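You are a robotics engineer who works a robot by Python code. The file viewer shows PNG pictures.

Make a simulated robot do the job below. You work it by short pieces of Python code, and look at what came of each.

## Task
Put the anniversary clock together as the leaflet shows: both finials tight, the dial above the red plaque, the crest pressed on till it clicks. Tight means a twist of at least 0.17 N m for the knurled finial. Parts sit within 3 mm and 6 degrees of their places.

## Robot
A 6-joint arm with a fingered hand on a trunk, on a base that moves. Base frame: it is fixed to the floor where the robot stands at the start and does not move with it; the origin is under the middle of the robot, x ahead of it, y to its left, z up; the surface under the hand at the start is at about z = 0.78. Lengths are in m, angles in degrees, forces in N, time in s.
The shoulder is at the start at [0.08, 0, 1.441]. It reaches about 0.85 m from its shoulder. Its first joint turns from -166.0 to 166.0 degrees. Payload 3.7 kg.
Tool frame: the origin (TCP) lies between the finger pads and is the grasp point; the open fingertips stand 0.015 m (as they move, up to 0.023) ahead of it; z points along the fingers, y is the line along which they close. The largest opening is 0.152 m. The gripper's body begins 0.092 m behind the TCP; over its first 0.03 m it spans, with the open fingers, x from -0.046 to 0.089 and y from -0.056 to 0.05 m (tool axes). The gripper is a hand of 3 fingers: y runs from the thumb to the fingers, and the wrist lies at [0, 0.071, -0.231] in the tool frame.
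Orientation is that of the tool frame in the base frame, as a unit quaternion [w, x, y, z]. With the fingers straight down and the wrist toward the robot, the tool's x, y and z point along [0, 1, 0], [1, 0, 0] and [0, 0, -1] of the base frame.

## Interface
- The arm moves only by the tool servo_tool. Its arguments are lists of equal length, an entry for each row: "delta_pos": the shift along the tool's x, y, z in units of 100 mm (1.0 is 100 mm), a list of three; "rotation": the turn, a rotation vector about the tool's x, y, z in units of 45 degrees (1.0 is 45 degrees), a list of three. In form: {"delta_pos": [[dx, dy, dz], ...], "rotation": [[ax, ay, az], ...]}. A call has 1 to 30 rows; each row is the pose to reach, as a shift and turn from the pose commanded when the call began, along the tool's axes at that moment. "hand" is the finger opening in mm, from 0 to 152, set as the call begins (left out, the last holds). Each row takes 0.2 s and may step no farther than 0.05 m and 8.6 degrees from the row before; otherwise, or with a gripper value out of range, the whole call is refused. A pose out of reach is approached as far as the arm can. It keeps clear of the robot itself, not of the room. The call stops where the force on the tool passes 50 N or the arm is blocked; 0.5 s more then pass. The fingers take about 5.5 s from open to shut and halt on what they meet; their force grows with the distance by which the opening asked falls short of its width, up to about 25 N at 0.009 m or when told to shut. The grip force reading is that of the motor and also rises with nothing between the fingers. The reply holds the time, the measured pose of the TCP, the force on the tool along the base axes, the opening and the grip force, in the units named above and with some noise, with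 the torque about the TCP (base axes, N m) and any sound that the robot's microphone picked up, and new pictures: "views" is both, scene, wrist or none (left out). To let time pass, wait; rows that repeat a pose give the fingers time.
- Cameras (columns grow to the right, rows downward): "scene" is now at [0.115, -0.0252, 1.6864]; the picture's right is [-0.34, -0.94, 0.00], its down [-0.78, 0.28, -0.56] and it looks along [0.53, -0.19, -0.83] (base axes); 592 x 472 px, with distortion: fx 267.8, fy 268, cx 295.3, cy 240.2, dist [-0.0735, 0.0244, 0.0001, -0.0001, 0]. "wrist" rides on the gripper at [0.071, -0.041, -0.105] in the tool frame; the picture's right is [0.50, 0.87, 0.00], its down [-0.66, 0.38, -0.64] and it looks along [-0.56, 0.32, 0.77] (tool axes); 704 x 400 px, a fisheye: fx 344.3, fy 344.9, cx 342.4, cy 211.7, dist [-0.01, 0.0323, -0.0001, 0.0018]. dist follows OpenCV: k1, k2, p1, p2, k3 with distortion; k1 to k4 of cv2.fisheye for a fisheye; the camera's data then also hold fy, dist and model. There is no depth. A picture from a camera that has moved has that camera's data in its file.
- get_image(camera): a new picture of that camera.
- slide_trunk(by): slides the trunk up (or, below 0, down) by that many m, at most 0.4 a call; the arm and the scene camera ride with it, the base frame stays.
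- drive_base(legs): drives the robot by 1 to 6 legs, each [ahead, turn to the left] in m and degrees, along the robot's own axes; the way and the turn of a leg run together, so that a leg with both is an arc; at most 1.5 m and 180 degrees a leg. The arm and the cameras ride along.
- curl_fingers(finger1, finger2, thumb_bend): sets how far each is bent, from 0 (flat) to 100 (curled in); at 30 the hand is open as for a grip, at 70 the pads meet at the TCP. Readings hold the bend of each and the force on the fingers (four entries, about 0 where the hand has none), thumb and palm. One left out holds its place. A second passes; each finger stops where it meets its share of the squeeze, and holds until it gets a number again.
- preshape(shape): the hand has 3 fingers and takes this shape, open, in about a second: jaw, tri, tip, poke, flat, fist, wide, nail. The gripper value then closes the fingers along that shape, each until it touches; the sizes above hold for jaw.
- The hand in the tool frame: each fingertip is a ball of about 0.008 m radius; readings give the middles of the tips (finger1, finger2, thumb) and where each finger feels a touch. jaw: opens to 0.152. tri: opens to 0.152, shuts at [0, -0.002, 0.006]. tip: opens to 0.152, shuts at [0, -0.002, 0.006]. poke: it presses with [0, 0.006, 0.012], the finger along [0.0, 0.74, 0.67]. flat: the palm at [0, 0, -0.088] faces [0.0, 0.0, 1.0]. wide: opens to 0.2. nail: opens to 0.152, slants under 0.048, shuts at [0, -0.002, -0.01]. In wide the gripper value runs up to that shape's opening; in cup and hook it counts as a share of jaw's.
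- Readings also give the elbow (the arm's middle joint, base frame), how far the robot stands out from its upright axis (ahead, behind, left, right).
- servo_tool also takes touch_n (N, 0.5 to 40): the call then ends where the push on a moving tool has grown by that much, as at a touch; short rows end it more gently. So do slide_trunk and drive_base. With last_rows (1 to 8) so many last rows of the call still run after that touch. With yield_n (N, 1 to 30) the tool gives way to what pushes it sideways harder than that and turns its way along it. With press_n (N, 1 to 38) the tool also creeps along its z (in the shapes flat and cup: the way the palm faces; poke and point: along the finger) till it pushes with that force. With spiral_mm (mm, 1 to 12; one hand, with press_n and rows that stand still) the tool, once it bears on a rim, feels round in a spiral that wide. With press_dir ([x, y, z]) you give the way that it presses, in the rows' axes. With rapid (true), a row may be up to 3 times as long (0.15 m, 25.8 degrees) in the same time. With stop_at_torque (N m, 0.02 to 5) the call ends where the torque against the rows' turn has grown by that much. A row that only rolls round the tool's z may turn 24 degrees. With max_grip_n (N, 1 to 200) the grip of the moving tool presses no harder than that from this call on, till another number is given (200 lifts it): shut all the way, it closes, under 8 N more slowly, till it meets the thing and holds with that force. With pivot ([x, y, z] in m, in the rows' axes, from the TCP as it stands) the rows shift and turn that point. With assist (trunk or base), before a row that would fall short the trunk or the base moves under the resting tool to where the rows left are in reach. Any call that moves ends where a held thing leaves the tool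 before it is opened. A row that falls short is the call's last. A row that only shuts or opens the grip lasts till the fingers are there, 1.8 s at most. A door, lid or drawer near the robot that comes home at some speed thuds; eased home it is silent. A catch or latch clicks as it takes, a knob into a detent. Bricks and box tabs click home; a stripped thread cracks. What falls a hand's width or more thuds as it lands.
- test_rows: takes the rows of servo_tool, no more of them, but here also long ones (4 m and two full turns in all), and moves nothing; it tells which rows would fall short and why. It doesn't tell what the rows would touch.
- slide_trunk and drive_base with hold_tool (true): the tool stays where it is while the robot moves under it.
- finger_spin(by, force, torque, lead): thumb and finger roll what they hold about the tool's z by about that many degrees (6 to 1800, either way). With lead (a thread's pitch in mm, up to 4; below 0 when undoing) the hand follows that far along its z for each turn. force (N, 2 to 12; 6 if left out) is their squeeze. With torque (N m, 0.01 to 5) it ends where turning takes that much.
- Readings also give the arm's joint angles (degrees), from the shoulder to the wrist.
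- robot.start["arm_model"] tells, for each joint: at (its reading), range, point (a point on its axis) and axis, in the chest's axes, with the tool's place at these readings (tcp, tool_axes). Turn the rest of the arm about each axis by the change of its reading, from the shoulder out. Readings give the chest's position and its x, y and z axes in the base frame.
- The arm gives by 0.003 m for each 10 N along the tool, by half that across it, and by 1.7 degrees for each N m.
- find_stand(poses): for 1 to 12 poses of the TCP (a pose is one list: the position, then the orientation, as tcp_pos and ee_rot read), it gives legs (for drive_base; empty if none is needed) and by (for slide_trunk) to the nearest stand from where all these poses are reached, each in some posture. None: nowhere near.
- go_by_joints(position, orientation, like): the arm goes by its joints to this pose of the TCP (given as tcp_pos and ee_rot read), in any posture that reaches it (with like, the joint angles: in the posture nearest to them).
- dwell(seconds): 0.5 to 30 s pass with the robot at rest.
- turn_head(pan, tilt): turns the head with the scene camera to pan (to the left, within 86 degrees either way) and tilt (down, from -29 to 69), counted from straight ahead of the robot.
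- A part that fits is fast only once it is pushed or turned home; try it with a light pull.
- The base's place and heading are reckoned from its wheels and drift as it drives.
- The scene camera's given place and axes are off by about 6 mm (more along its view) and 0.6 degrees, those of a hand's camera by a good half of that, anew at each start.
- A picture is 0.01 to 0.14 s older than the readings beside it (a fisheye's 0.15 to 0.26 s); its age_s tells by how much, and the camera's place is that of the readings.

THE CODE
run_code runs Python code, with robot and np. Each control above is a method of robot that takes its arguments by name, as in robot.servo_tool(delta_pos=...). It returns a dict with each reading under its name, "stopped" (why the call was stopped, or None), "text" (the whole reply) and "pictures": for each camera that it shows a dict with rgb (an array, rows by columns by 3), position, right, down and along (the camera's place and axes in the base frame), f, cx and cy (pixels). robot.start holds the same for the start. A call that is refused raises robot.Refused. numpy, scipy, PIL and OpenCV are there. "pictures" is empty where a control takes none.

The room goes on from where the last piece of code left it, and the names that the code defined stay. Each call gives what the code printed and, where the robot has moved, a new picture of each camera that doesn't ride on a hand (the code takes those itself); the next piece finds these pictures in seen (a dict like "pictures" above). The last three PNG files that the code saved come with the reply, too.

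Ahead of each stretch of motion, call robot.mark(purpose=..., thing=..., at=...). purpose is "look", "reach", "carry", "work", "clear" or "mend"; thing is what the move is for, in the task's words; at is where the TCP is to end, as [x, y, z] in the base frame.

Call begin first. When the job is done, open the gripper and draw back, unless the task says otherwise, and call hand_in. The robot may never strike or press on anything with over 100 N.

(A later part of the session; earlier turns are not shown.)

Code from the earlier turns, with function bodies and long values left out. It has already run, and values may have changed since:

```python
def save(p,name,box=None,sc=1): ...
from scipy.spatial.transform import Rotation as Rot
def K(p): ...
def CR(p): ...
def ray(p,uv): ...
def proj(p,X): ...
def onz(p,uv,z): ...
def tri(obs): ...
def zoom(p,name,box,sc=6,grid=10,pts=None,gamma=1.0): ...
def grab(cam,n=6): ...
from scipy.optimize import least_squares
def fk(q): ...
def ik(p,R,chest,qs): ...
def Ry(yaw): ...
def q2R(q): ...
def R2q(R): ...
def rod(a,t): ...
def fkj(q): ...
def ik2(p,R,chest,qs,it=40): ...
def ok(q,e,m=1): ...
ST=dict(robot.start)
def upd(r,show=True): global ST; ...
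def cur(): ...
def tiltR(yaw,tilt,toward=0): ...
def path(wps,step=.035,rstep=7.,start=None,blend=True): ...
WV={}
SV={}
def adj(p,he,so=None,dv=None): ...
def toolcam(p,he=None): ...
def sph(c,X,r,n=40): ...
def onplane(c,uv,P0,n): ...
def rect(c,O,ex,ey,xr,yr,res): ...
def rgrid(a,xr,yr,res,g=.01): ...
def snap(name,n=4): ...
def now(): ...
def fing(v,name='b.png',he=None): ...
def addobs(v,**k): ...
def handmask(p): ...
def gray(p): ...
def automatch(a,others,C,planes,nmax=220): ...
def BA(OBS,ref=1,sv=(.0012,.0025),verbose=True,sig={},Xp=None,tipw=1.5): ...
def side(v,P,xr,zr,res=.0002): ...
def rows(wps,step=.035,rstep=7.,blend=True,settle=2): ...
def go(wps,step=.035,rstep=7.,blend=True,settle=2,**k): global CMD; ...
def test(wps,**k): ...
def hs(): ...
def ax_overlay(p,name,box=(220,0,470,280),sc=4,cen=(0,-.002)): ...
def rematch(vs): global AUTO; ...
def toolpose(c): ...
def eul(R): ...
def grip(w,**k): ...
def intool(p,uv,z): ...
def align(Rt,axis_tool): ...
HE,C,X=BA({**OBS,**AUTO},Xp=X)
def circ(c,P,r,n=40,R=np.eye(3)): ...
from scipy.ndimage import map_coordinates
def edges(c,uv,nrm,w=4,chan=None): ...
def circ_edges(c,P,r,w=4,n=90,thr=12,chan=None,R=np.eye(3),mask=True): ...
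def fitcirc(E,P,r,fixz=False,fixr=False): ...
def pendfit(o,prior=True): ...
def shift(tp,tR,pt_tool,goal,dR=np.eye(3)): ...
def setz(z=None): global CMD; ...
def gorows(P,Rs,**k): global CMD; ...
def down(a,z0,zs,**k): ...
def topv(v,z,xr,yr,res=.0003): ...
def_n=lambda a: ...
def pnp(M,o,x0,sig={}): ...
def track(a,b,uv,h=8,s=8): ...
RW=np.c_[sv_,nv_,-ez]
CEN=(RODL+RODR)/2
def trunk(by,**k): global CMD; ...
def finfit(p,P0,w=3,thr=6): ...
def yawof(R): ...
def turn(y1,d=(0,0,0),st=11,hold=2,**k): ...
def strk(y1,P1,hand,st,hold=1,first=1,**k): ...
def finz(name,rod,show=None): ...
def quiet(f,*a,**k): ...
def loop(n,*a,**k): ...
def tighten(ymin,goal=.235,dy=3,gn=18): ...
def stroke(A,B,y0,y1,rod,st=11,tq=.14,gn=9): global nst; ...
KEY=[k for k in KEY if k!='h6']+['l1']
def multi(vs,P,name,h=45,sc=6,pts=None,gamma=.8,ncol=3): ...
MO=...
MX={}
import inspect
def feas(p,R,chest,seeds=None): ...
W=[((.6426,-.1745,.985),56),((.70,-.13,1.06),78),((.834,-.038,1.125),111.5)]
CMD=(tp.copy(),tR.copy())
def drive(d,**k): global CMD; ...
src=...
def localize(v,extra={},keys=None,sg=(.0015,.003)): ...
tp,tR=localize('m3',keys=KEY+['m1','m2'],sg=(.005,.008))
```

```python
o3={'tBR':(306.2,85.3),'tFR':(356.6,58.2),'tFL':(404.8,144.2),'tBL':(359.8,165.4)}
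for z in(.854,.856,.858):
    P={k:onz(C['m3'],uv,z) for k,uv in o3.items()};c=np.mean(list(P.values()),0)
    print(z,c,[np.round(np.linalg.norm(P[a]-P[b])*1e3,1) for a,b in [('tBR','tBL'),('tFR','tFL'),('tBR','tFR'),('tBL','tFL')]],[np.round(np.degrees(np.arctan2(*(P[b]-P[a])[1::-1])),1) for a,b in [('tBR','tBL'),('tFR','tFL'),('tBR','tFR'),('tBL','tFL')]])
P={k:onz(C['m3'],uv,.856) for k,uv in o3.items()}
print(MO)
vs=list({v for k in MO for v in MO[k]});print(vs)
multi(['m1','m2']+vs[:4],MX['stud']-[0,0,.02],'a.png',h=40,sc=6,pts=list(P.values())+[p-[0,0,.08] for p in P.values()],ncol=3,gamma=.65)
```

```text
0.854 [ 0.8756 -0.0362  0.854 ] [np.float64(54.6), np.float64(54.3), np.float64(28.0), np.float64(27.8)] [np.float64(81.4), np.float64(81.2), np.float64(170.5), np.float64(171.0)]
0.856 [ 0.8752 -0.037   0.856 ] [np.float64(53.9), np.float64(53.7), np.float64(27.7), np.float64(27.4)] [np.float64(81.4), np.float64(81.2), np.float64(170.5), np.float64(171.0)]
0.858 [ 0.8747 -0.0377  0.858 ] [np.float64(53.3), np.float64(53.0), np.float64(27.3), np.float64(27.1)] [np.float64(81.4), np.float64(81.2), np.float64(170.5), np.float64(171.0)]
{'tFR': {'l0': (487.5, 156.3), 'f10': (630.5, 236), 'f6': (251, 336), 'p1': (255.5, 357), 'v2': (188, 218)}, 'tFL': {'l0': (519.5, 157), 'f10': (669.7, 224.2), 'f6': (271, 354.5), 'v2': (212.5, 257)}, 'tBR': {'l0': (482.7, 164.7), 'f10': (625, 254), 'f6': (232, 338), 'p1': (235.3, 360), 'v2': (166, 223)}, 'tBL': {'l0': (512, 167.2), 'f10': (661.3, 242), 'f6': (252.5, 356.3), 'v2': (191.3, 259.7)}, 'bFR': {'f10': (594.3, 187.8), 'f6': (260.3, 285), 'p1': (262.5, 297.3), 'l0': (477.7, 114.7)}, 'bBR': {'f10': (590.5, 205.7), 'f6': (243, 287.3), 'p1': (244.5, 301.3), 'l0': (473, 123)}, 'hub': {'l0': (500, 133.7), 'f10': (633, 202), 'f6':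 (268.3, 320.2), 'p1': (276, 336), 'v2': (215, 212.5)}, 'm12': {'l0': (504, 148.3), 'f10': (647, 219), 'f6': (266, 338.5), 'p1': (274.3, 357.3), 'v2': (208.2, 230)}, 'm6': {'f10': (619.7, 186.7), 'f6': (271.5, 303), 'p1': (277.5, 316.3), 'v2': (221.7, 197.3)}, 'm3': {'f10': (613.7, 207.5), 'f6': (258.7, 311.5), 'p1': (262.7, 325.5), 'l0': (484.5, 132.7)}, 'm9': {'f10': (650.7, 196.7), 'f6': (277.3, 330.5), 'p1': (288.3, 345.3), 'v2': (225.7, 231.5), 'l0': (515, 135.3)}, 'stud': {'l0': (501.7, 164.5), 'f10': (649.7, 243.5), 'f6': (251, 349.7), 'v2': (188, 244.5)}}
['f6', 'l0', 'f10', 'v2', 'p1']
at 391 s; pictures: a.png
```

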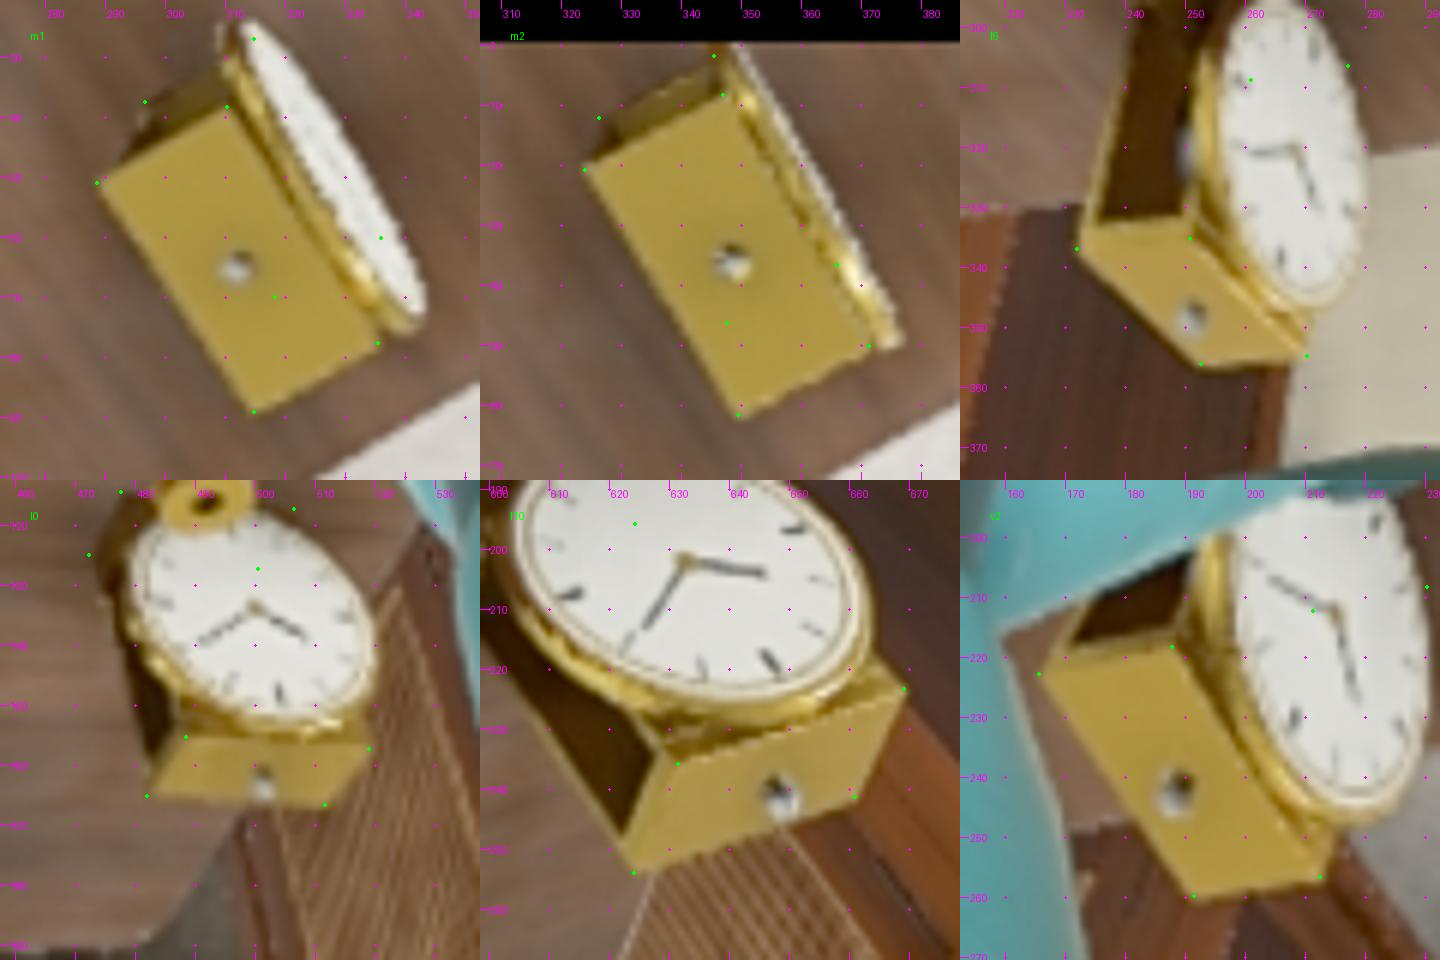

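```python
a=np.radians(81.1);RM=np.array([[np.cos(a),np.sin(a),0],[np.sin(a),-np.cos(a),0],[0,0,-1]]).T;TM=np.array([.8753,-.0368,.8555])
inM=lambda P:(np.array(P)-TM)@RM*1e3
c=C['m3']
for nm,uv in dict(fl_in=(318.5,52.5),fl_top=(345,36.5),bot=(332,40.3),wall_in=(312.5,78),dialF=(355.3,25.3),rim=(348,25)).items(): print(nm,inM(onplane(c,uv,TM-RM[:,0]*.027,RM[:,0])))
for z in(.780,.783,.786): print(z,[inM(onz(c,uv,z)) for uv in[(341.5,57),(336.2,57),(341.5,51.7)]])
for k in MX: print(k,inM(MX[k]))
print(ST['fingertips'])
zoom(C['m3'],'a.png',(305,20,370,90),14,gamma=.45)
```

```text
fl_in [-27.      10.7794  62.7706]
fl_top [-27.      -9.0111  66.9461]
bot [-27.       0.9608  78.8035]
wall_in [-27.      10.9684   7.3054]
dialF [-27.     -17.7143  87.9078]
rim [-27.     -12.387  105.8884]
0.78 [array([-13.8867,   1.0501,  75.5   ]), array([-15.714 ,   4.1938,  75.5   ]), array([-17.2277,  -0.87  ,  75.5   ])]
0.783 [array([-14.5601,   0.6924,  72.5   ]), array([-16.3642,   3.7963,  72.5   ]), array([-17.8587,  -1.2034,  72.5   ])]
0.786 [array([-15.2334,   0.3347,  69.5   ]), array([-17.0144,   3.3987,  69.5   ]), array([-18.4897,  -1.5367,  69.5   ])]
tFR [-29.897  -16.3443  -3.0746]
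tFL [ 27.4108 -13.897   -0.3546]
tBR [-26.2707  14.1502  -0.3866]
tBL [26.4456 13.4482 -1.1783]
bFR [-27.0377 -13.8031  78.7647]
bBR [-23.6659  17.0679  83.7062]
hub [  0.1554 -19.1216  37.9904]
m12 [ -0.9206 -20.3643   9.1511]
m6 [ -0.1113 -19.2742  65.4064]
m3 [-27.1175 -19.4164  36.7686]
m9 [ 28.0076 -18.7767  38.2359]
stud [ 0.3624  0.5743 -5.86  ]
[[0.0429, 0.0249, 0.0057], [-0.0435, 0.0247, 0.006], [0.0001, -0.0496, 0.0073]]
at 391 s; pictures: a.png
```

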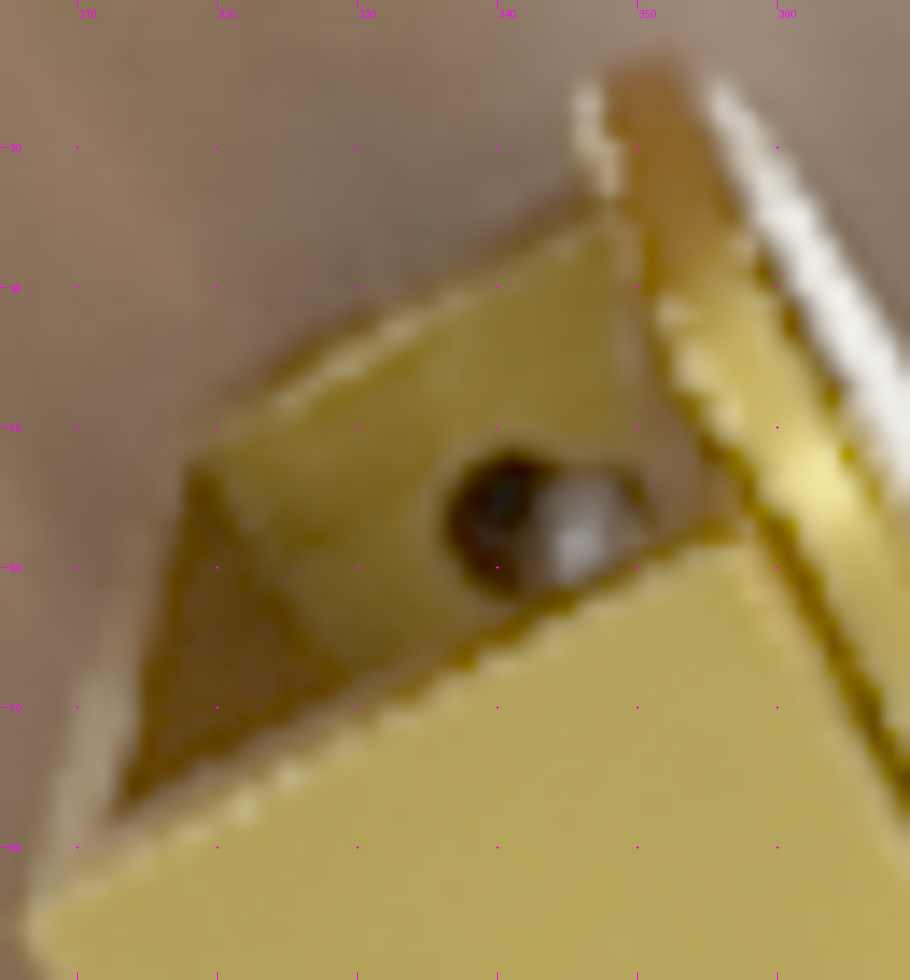

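```python
tp,tR=toolpose(C['m3']);CMD=(tp.copy(),tR.copy())
G=TM+RM[:,1]*.0068;G[2]=.846
W=[((G[0],G[1],.88),111.1),(G,111.1)]
if test(W):
    go(W,step=.018);snap('m4');tp,tR=localize('m4',keys=KEY+['m1','m2','m3'],sg=(.004,.005));save(WV['m4'],'w.png',None,2)
    print([inM(tp+tR@np.array(t)) for t in ST['fingertips']],inM(tp))
```

```text
every row is in reach
t 393.0 p [0.8827, -0.0408, 0.8483] yaw/tilt [111.1  -0.2   0.3] F [0.7, 0.5, 0.0] T [-0.02, 0.0, 0.0] w 0.0834 gf 0.1 q [-2.5, 51.5, 0.0, 46.6, -37.6, -84.5, -109.4] chz 1.2616  
    joints allow a turn about the tool's z of : [20.0, -50.0]
  cmd [ 0.882  -0.0379  0.846 ] read-cmd [ 0.6819 -2.948   2.3   ] cam-cmd [-0.7178 -1.4952  2.0312]
m4 tcp(cam) [ 0.8813 -0.0393  0.848 ] [111.03  -0.14   0.18]
m4 n 59 med 0.048 corr [ 1.147   1.0729 -1.6155] sd [0.0787 0.0893 0.3124] tcp [ 0.8823 -0.0381  0.8464] [111.18  -0.13   0.21] tcp-cmd [ 0.2604 -0.2487  0.4358]
[array([ -0.1371, -42.4968,  14.8503]), array([42.9935, 32.3686, 14.8501]), array([-43.1471,  31.8813,  16.4902])] [-0.2054  7.0958  9.0642]
at 393 s; pictures: scene, w.png
```

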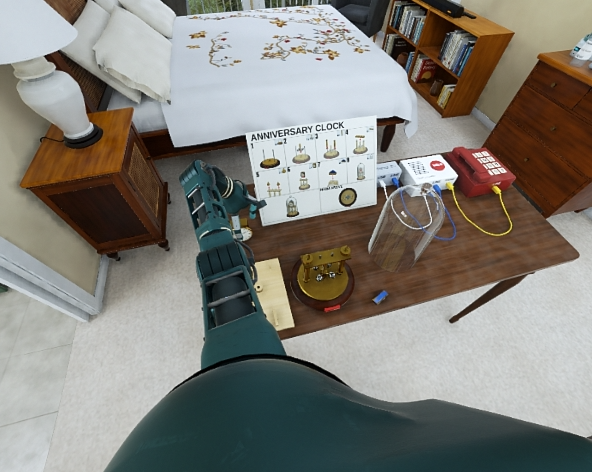

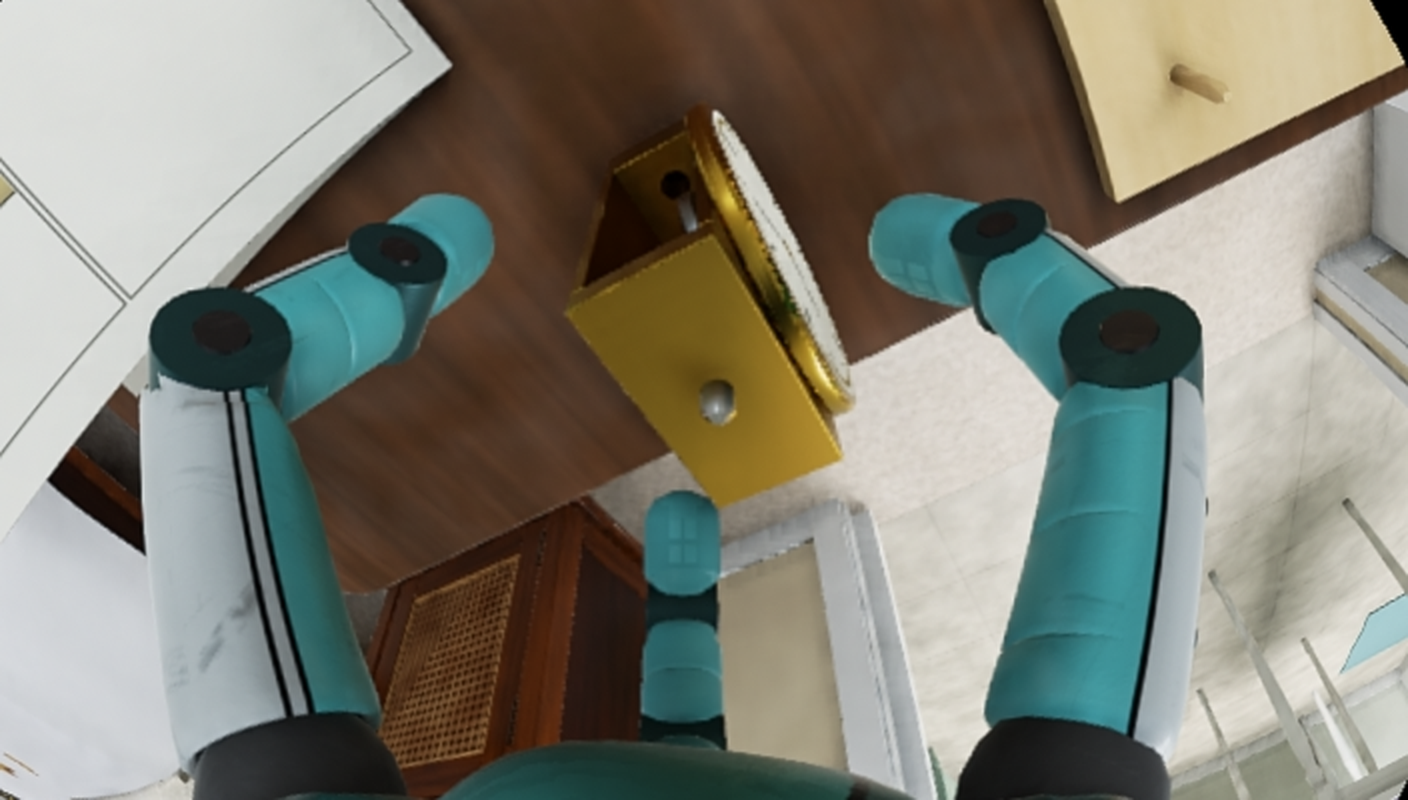

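```python
r=grip(0,max_grip_n=14);print(r.get('touch'));snap('m5');save(WV['m5'],'w.png',None,2);zoom(C['m4'],'a.png',(275,45,435,260),5,gamma=.6)
print([inM(tp+tR@np.array(t)) for t in ST['fingertips']])
```

```text
t 396.3 p [0.8811, -0.0403, 0.8474] yaw/tilt [111.1  -0.1   0.1] F [-0.3, 0.7, -0.1] T [0.01, 0.01, -0.01] w 0.0366 gf 9.8 q [-2.5, 51.6, 0.0, 46.2, -37.6, -84.4, -109.2] chz 1.2616  
    mean force : [0.12, 0.13, 0.12]
    touch : [[0.0259, 0.0153, 0.0078], [-0.0097, 0.0115, 0.0052], [0.006, -0.0153, 0.0034]]
    joints allow a turn about the tool's z of : [20.0, -50.0]
tips [[0.0313, 0.0184, 0.0069], [-0.0153, 0.0084, 0.0033], [-0.0004, -0.0194, 0.003]] ff [11.9, 8.0, 0.1, 0.1, 3.8, 0.0] bend [56.0, 66.0, 62.0]
[[0.0259, 0.0153, 0.0078], [-0.0097, 0.0115, 0.0052], [0.006, -0.0153, 0.0034]]
m5 tcp(cam) [ 0.8816 -0.0394  0.848 ] [110.95  -0.14   0.07]
[array([  0.0567, -29.1991,  16.0264]), array([14.7446, 16.131 , 12.2896]), array([-16.7805,  17.1703,  12.1119])]
at 396 s; pictures: scene, w.png, a.png
```

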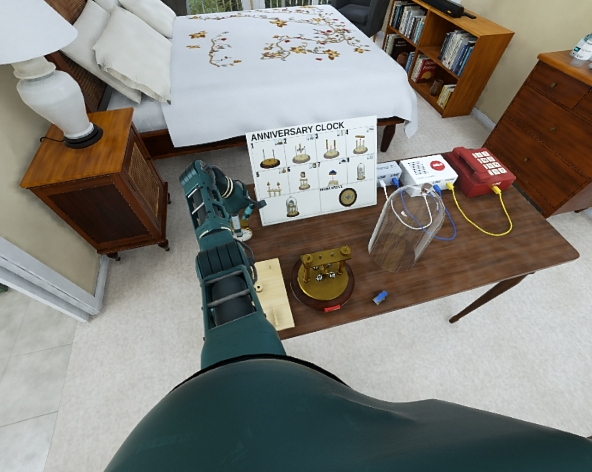

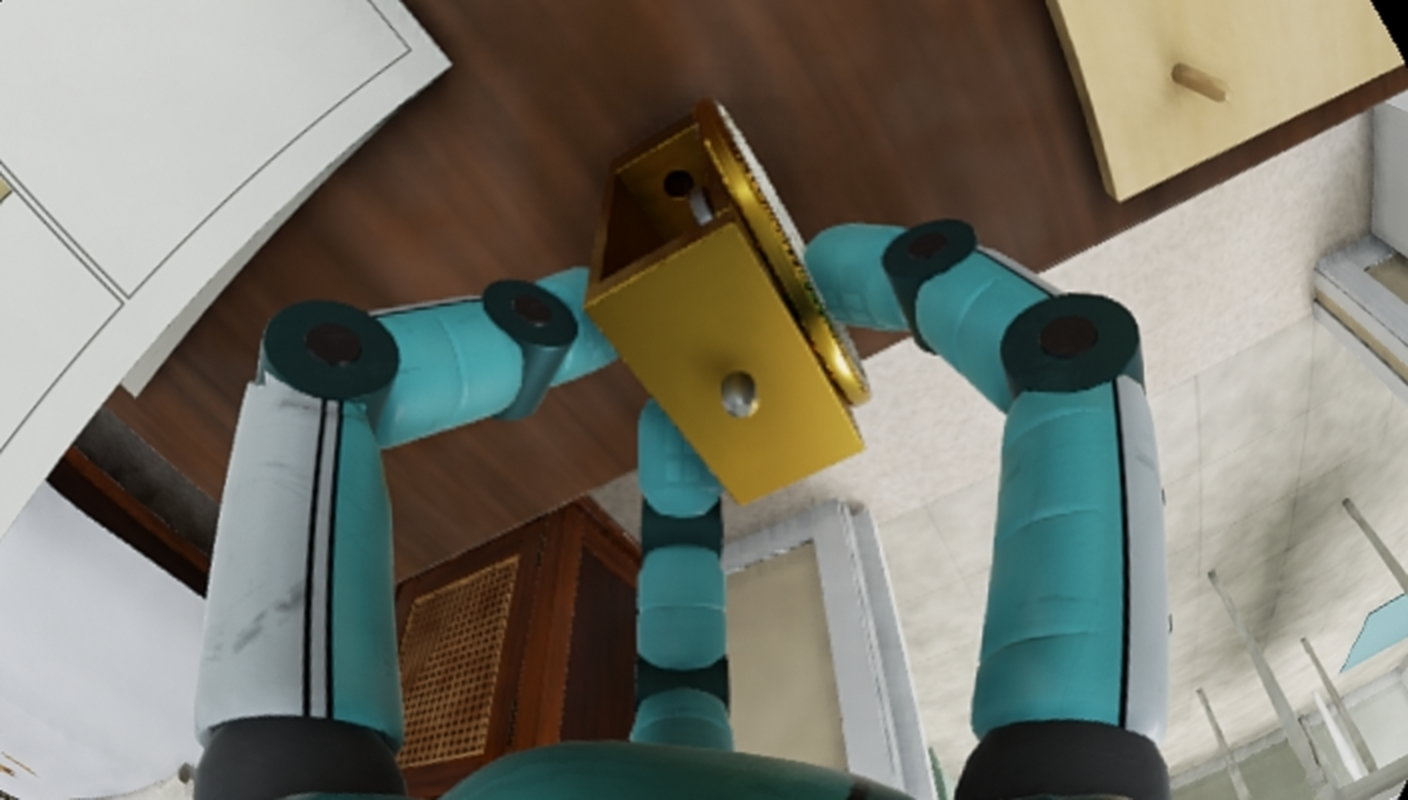

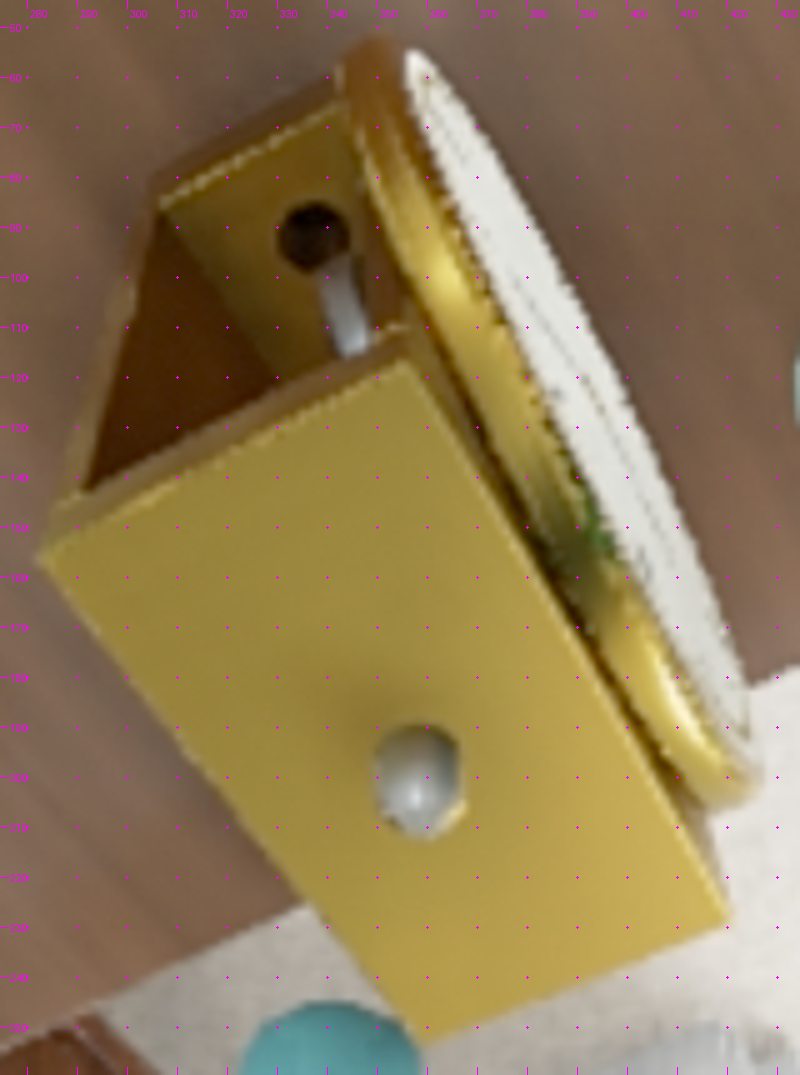

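```python
robot.mark(purpose='carry',thing='movement',at=[.648,-.224,.985])
r=trunk(.21);hs();snap('m6');tp,tR=localize('m6',keys=KEY+['m1','m2','m3'],sg=(.004,.005));save(WV['m6'],'w.png',None,2);zoom(C['m6'],'a.png',(280,45,445,260),6,gamma=.6)
```

```text
t 399.3 p [0.8828, -0.0414, 1.0568] yaw/tilt [111.1  -0.1   0.1] F [-0.9, -0.4, -2.8] T [0.01, -0.03, -0.02] w 0.0358 gf 13.8 q [-2.4, 51.8, 0.0, 45.9, -37.7, -84.1, -109.1] chz 1.4729  
    touch : [[0.026, 0.0154, 0.0068], [-0.0092, 0.0108, 0.0069], [0.0055, -0.015, 0.0032]]
tips [[0.0313, 0.0184, 0.0069], [-0.0139, 0.0077, 0.0039], [0.0004, -0.0174, 0.0032]] ff [15.7, 10.3, 0.1, 0.0, 5.2, 0.0] bend [56.0, 67.0, 62.0]
m6 tcp(cam) [ 0.8837 -0.0417  1.0581] [111.    -0.2    0.11]
m6 n 97 med 0.046 corr [-0.1631  3.5218 -0.6898] sd [0.1039 0.066  0.0982] tcp [ 0.8833 -0.0379  1.0574] [111.22  -0.17   0.16] tcp-cmd [ 1.2805 -0.0481  1.445 ]
at 399 s; pictures: scene, w.png, a.png
```

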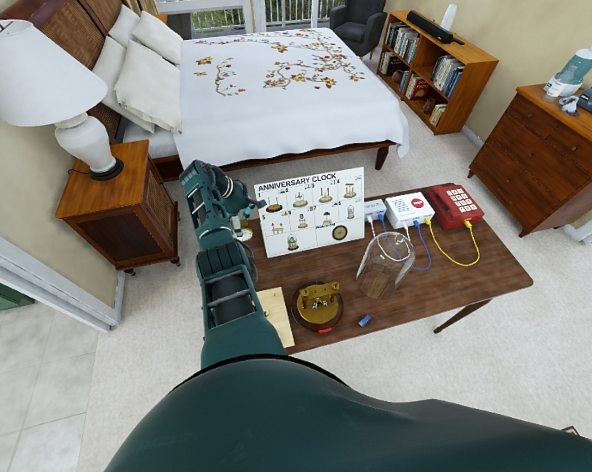

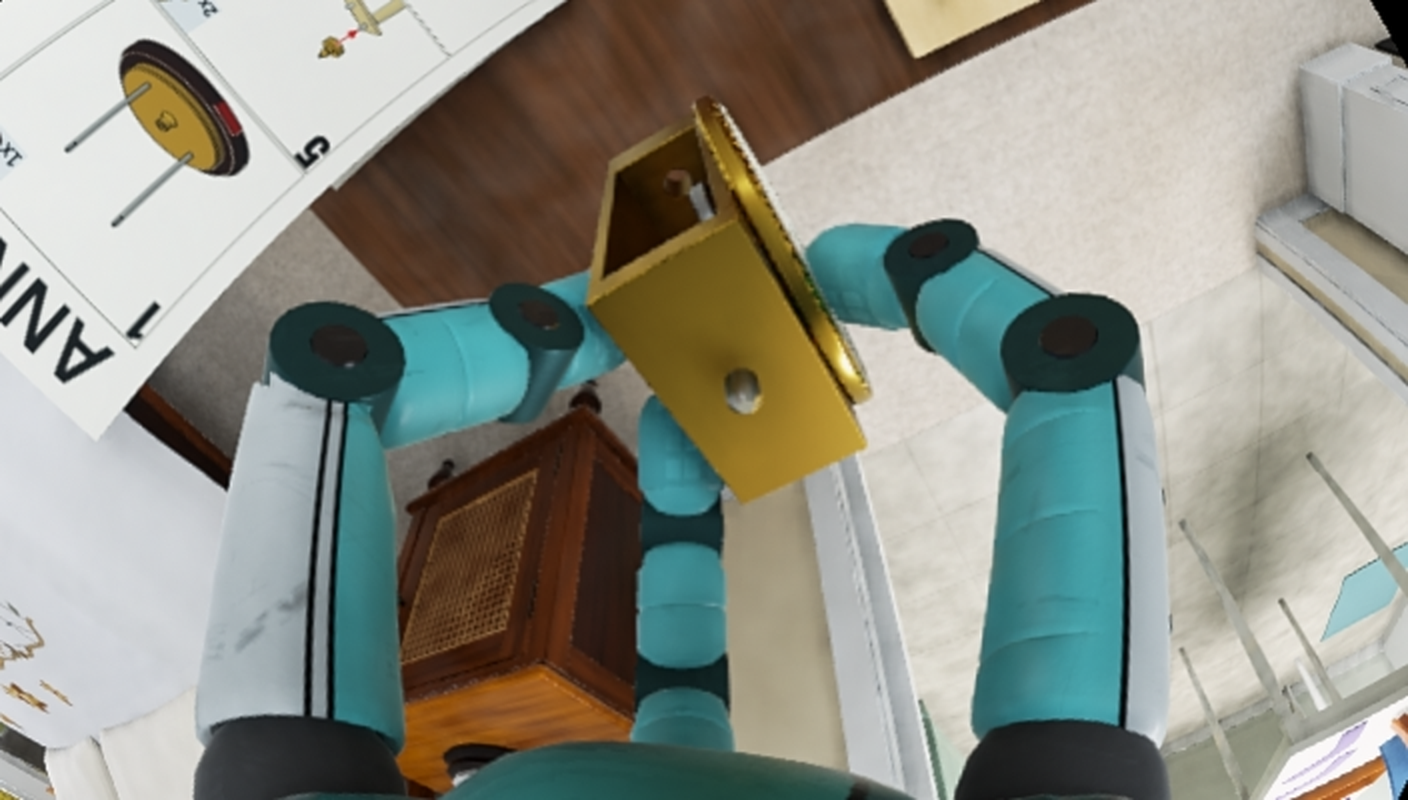

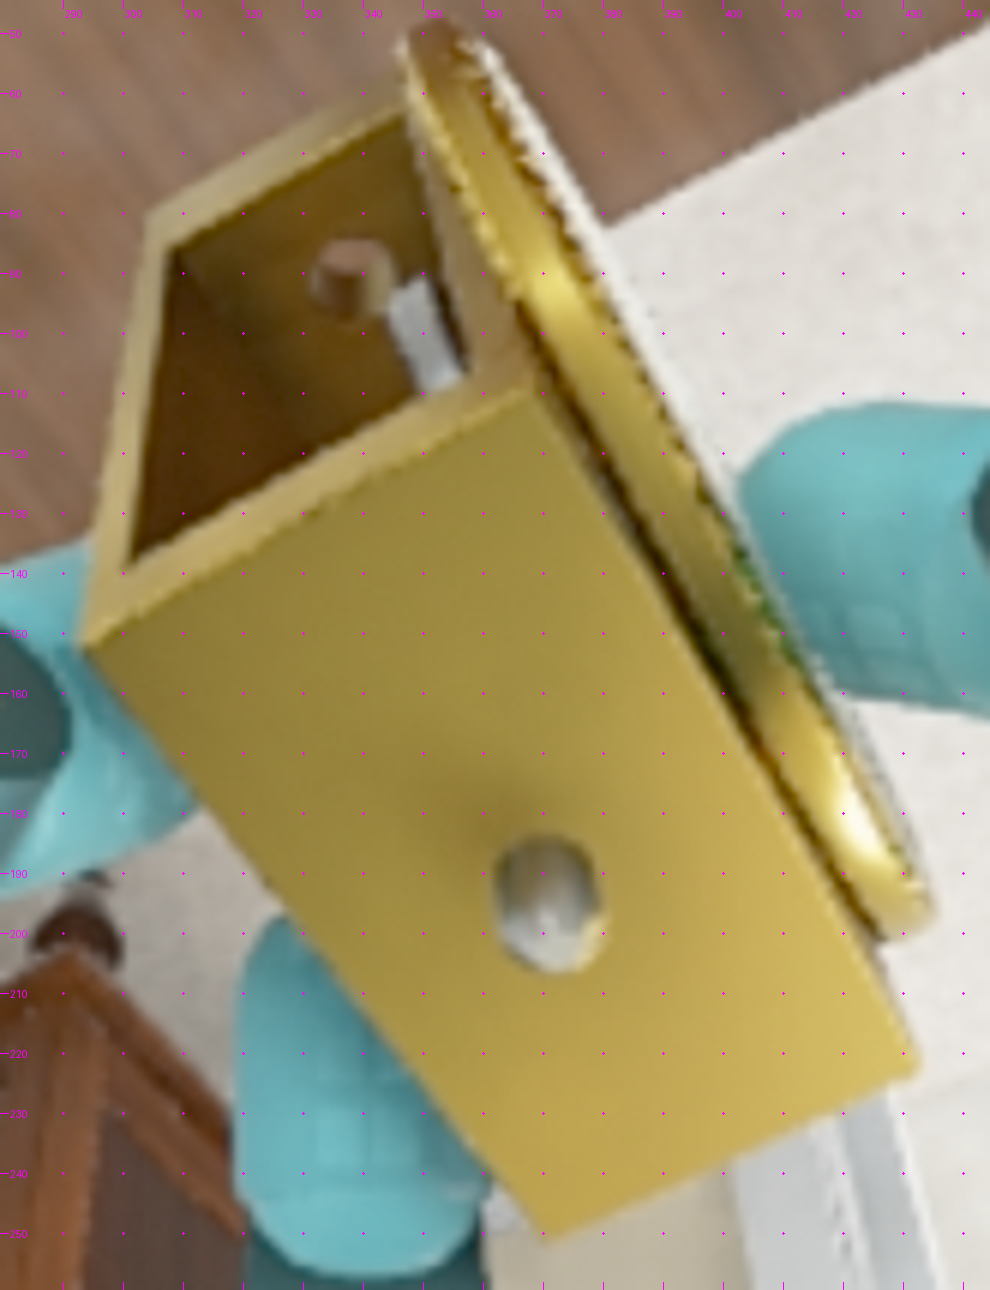

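```python
def mvedges(d):
    a,b,H,hf,tw,tt,hx,hr=d[:8]
    t=np.linspace(.1,.9,12)[:,None];S=lambda p,q,t=t:np.array(p)*(1-t)+np.array(q)*t
    th=np.radians(np.linspace(20,260,12))
    return dict(tR=S((-a,-b,0),(-a,b,0)),tB=S((-a,b,0),(a,b,0)),tL=S((a,b,0),(a,-b,0)),tF=S((a,-b,0),(-a,-b,0)),vB=S((-a,b,0),(-a,b,H)),iB=S((-a,b-tw,tt),(-a,b-tw,hf)),
      iT=S((-a,b-tw,tt),(-a,0,tt)),fl=S((-a,b-tw,hf),(-a,-b+tw,hf)),bo=S((-a,b,H),(-a,-b*.2,H)),ho=np.c_[-hx+hr*np.cos(th),hr*np.sin(th),hf+0*th])
def findedges(img,U,w=2.5):
    T=np.gradient(U,axis=0);T/=np.linalg.norm(T,axis=1)[:,None];N=np.c_[-T[:,1],T[:,0]];s=np.arange(-w,w+.01,.1);out=[]
    for u,n,t in zip(U,N,T):
        pr=np.mean([[map_coordinates(img[...,c],[u[1]+s*n[1]+k*t[1],u[0]+s*n[0]+k*t[0]],order=3,prefilter=False) for c in range(3)] for k in(-1,0,1)],0)
        g=np.linalg.norm(np.gradient(pr,axis=1),axis=0);i=g.argmax();out.append((*(u+s[i]*n),*n,g[i]*10*(0<i<len(s)-1)))
    return np.array(out)
def edgefit(cams,model,x0,scale,ws=(3,2,1.5),prior=None,skip=()):
    x=np.array(x0,float)
    for w in ws:
        E=[{k:findedges(np.asarray(c['rgb'],float),proj(c,P),w) for k,P in model(x).items() if (i,k) not in skip and k not in skip} for i,c in enumerate(cams)]
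        def parts(x):
            M=model(x);return {(i,k):np.sum((proj(c,M[k])-e[:,:2])*e[:,2:4],1)*np.clip(e[:,4]/10,0,1) for i,c in enumerate(cams) for k,e in E[i].items()}
        s=least_squares(lambda x:np.r_[np.concatenate(list(parts(x).values())),(x-x0)/scale*.2],x,x_scale=scale,loss='soft_l1',f_scale=.25);x=s.x
    print({k:float(np.round(np.mean(v),2)) for k,v in parts(x).items()})
    return x
d0=np.array([.027,.0138,.0795,.066,.003,.005,.0158,.0035])
def mod(x):
    R=Rot.from_rotvec([0,0,x[10]]).as_matrix()@RM;return {k:TM+[x[8],x[9],0]+P@R.T for k,P in mvedges(x).items()}
x=edgefit([C['m3'],C['m4']],mod,np.r_[d0,0,0,0],np.r_[[.002]*2,.0005,[.002]*7,.02]);print(x*1e3);MD=x[:8]
zoom(C['m4'],'a.png',(275,45,435,260),5,gamma=.6,pts=proj(C['m4'],np.vstack(list(mod(x).values()))))
a_,b_,H_,hf_,tw_,tt_,hx_,hr_=MD
MM=dict(tBR=(-a_,b_,0),tFR=(-a_,-b_,0),tFL=(a_,-b_,0),tBL=(a_,b_,0),ho=(-hx_,0,hf_),fi=(-a_,b_-tw_,hf_),bBR=(-a_,b_,H_))
tp4,tR4=toolpose(C['m4']);x0=np.r_[tR4.T@(TM-tp4),Rot.from_matrix(tR4.T@RM).as_rotvec()]
tm,Rm=pnp(MM,dict(tBR=(292.8,152.5),tFR=(367,109.2),tFL=(433.3,223),tBL=(371.2,251.5),ho=(338.2,90.7),fi=(307.3,85.5),bBR=(304,79.5)),x0)
def mvfit(v,tm,Rm,name=None,**k):
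    tc=toolcam(WV[v]);m=lambda x:{k:x[:3]+P@Rot.from_rotvec(x[3:]).as_matrix().T for k,P in mvedges(MD).items()}
    x=edgefit([tc],m,np.r_[tm,Rot.from_matrix(Rm).as_rotvec()],np.r_[[.003]*3,[.05]*3],**k);R=Rot.from_rotvec(x[3:]).as_matrix()
    print(v,'t',x[:3]*1e3,Rot.from_matrix(R).as_euler('ZYX',degrees=True),'bottom',(x[:3]+R@[0,0,MD[2]])*1e3)
    if name: zoom(tc,name,(270,25,450,260),5,gamma=.6,pts=proj(tc,np.vstack(list(m(x).values()))))
    return x[:3],R
tm,Rm=mvfit('m6',tm,Rm,'b.png');mvfit('m5',tm,Rm);mvfit('m4',x0[:3],tR4.T@RM);print(x0[:3]*1e3,Rot.from_matrix(tR4.T@RM).as_euler('ZYX',degrees=True))
```

```text
{(0, 'tR'): -0.27, (0, 'tB'): 0.09, (0, 'tL'): 0.31, (0, 'tF'): -0.12, (0, 'vB'): -0.15, (0, 'iB'): 0.1, (0, 'iT'): -0.02, (0, 'fl'): 0.2, (0, 'bo'): -0.1, (0, 'ho'): -0.04, (1, 'tR'): 0.06, (1, 'tB'): -0.21, (1, 'tL'): -0.26, (1, 'tF'): 0.03, (1, 'vB'): -0.22, (1, 'iB'): -0.12, (1, 'iT'): 0.0, (1, 'fl'): -0.07, (1, 'bo'): 0.06, (1, 'ho'): 0.05}
[27.2335 14.1542 79.7938 67.5815  3.0697  5.2535 15.6926  3.7985  0.0548  0.1096 -1.5437]
res [-0.9  0.4  0.8  0.1  0.2 -0.8 -0.4 -0.1  0.6  0.5  0.2 -1.1 -0.4  1. ] t [ 9.8978  6.3736 -9.3563] ZYX [118.923   -0.6429  -2.8465]
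{(0, 'tR'): 0.59, (0, 'tB'): 0.02, (0, 'tL'): -0.01, (0, 'tF'): -0.13, (0, 'vB'): -0.19, (0, 'iB'): 0.1, (0, 'iT'): 0.85, (0, 'fl'): -0.84, (0, 'bo'): 0.2, (0, 'ho'): -0.06}
m6 t [10.2982  6.2381 -9.8275] [119.1047  -0.3326  -3.0078] bottom [ 6.8649  3.7974 69.8551]
{(0, 'tR'): -0.06, (0, 'tB'): 0.12, (0, 'tL'): -0.13, (0, 'tF'): 0.13, (0, 'vB'): -0.41, (0, 'iB'): -0.01, (0, 'iT'): 0.04, (0, 'fl'): 0.02, (0, 'bo'): 0.09, (0, 'ho'): -0.06}
m5 t [  9.8022   5.8165 -10.1877] [119.1879  -0.2186  -2.3822] bottom [ 7.055   3.9336 69.5366]
{(0, 'tR'): -0.01, (0, 'tB'): -0.08, (0, 'tL'): 0.0, (0, 'tF'): -0.01, (0, 'vB'): -0.2, (0, 'iB'): -0.11, (0, 'iT'): 0.04, (0, 'fl'): -0.05, (0, 'bo'): 0.09, (0, 'ho'): 0.08}
m4 t [ 5.9728  3.8058 -9.2769] [120.1816  -0.2062   0.149 ] bottom [ 6.2965  3.6619 70.5161]
[ 6.0057  3.7571 -9.0756] [120.0788  -0.2257   0.0997]
at 399 s; pictures: a.png, b.png
```

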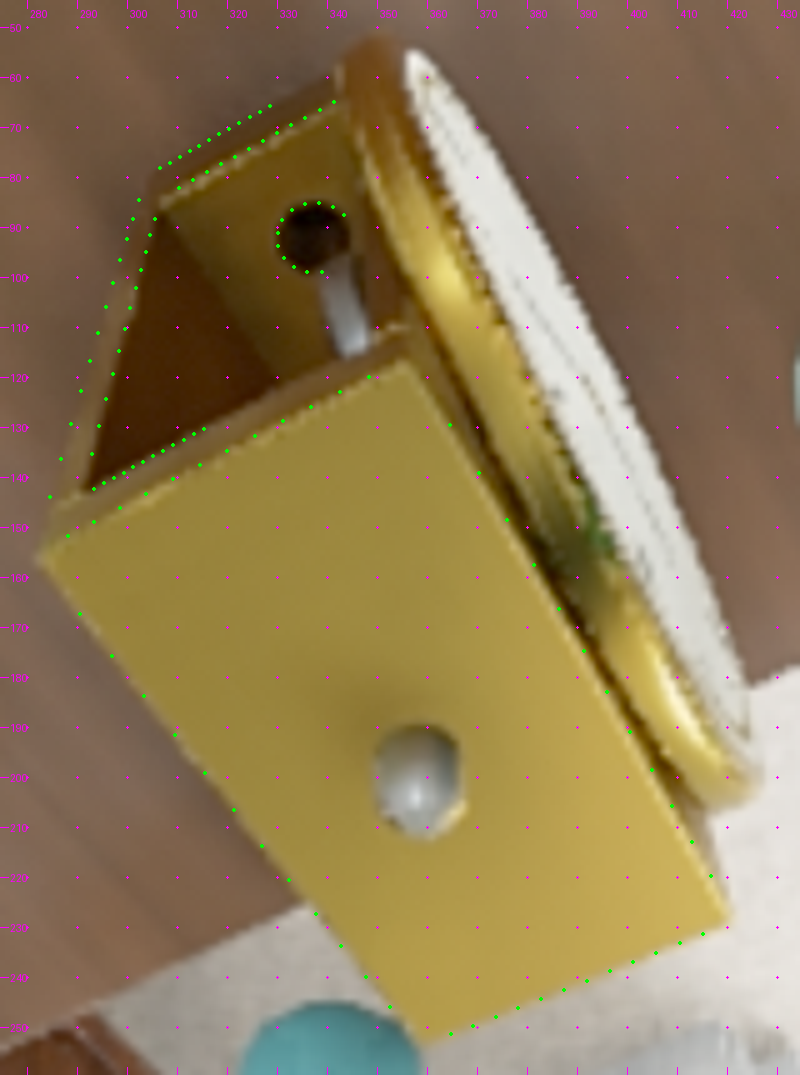

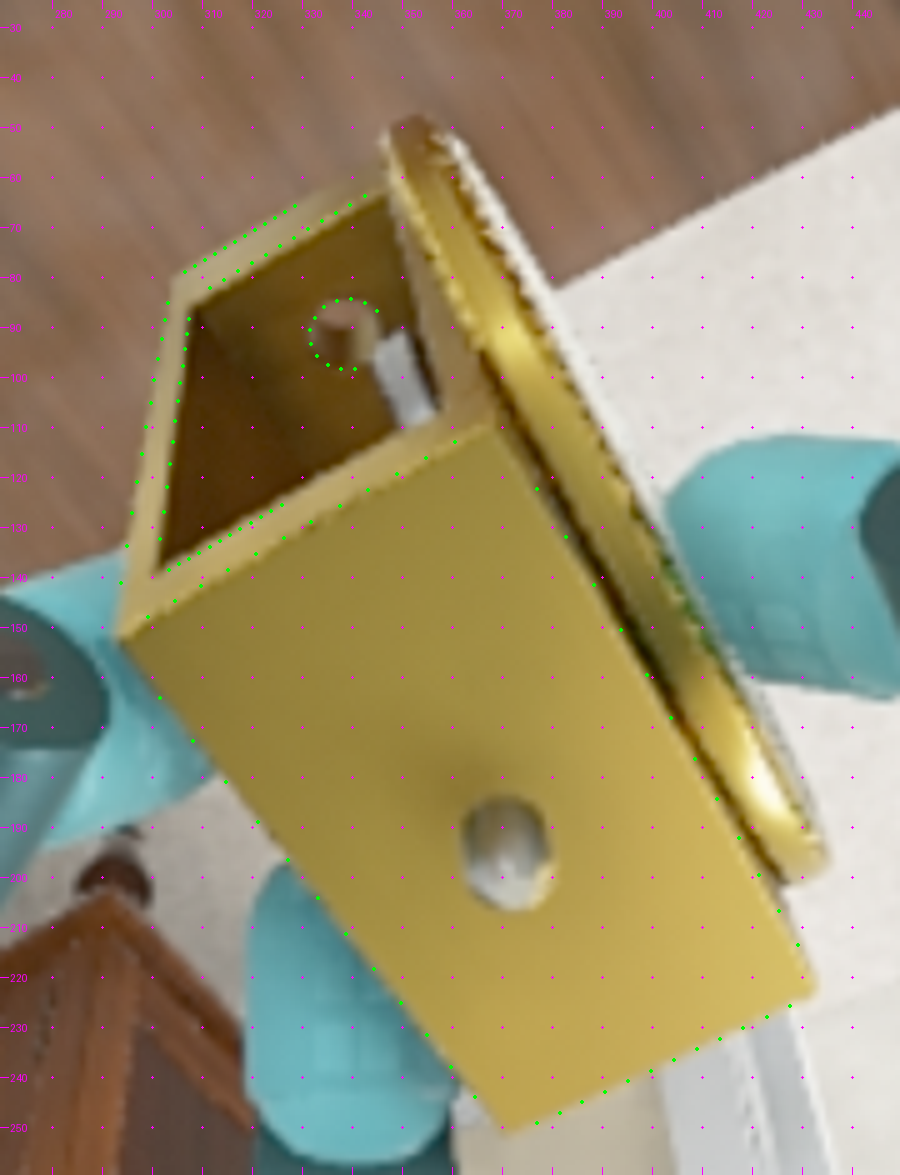

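```python
print(RW,CEN);CMD=(tp.copy(),tR.copy())
Rg=RW@Rm.T;bt=tm+Rm@[0,0,MD[2]];Pg=np.r_[CEN[:2],.955]-Rg@bt
W=[((.70,-.18,1.055),Rg),(Pg,Rg)];print(Pg,eul(Rg))
if test(W+[(Pg-[0,0,.042],Rg)]):
    go(W,step=.028);hs();snap('m7');tp,tR=localize('m7',sg=(.004,.005));save(WV['m7'],'w.png',None,2);tm7,Rm7=mvfit('m7',tm,Rm)
    pins=[np.r_[CEN[:2],z]+RW[:,0]*s*.0158 for s in(-1,1) for z in(.915,.927)]
    corners=[np.r_[CEN[:2],.915]+RW[:,0]*s*.063+RW[:,1]*u*.019 for s in(-1,1) for u in(-1,1)]
    zoom(C['m7'],'a.png',(260,0,460,200),5,gamma=.6,pts=proj(C['m7'],pins+corners))
    print('bottom rel',(tp+tR@(tm7+Rm7@[0,0,MD[2]])-np.r_[CEN[:2],.915])@RW*1e3,Rot.from_matrix(RW.T@tR@Rm7).as_euler('ZYX',degrees=True))
```

```text
[[ 0.1076  0.9942 -0.    ]
 [ 0.9942 -0.1076 -0.    ]
 [ 0.      0.     -1.    ]] [ 0.6374 -0.2232  0.927 ]
[ 0.6488 -0.2248  1.0243] [112.9    2.95   0.66]
every row is in reach
t 402.3 p [0.6469, -0.228, 1.0275] yaw/tilt [112.7   3.2   0.4] F [0.2, 0.0, -3.2] T [0.01, -0.08, 0.01] w 0.0357 gf 13.9 q [26.5, 15.6, 0.0, 105.7, -25.8, -91.5, -147.8] chz 1.473  
    touch : [[0.0264, 0.0155, 0.0071], [-0.0094, 0.0111, 0.0069], [0.0046, -0.0146, 0.0034]]
    joints allow a turn about the tool's z of : [50.0, -20.0]
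  cmd [ 0.6488 -0.2248  1.0243] read-cmd [-1.8917 -3.1807  3.1539] cam-cmd [-3.1906 -0.9427  2.0089]
tips [[0.0313, 0.0184, 0.0069], [-0.0139, 0.0077, 0.0039], [0.0004, -0.0174, 0.0032]] ff [15.7, 10.5, 0.0, 0.0, 5.3, 0.0] bend [56.0, 67.0, 62.0]
m7 tcp(cam) [ 0.6456 -0.2258  1.0264] [112.71   3.17   0.39]
m7 n 103 med 0.055 corr [1.0238 1.1382 0.8988] sd [0.1078 0.0921 0.0805] tcp [ 0.6467 -0.2243  1.0275] [112.76   3.11   0.55] tcp-cmd [-2.1163  0.5303  3.1176]
{(0, 'tR'): -0.04, (0, 'tB'): 0.16, (0, 'tL'): -0.13, (0, 'tF'): 0.19, (0, 'vB'): -0.26, (0, 'iB'): 0.16, (0, 'iT'): 0.09, (0, 'fl'): -1.12, (0, 'bo'): 0.75, (0, 'ho'): 0.07}
m7 t [ 10.5898   5.9998 -10.2871] [118.9748   0.0995  -2.9146] bottom [ 6.9732  4.1554 69.4034]
bottom rel [  0.4256  -2.5775 -43.6127] [0.0357 0.3048 0.2368]
at 402 s; pictures: scene, w.png, a.png
```

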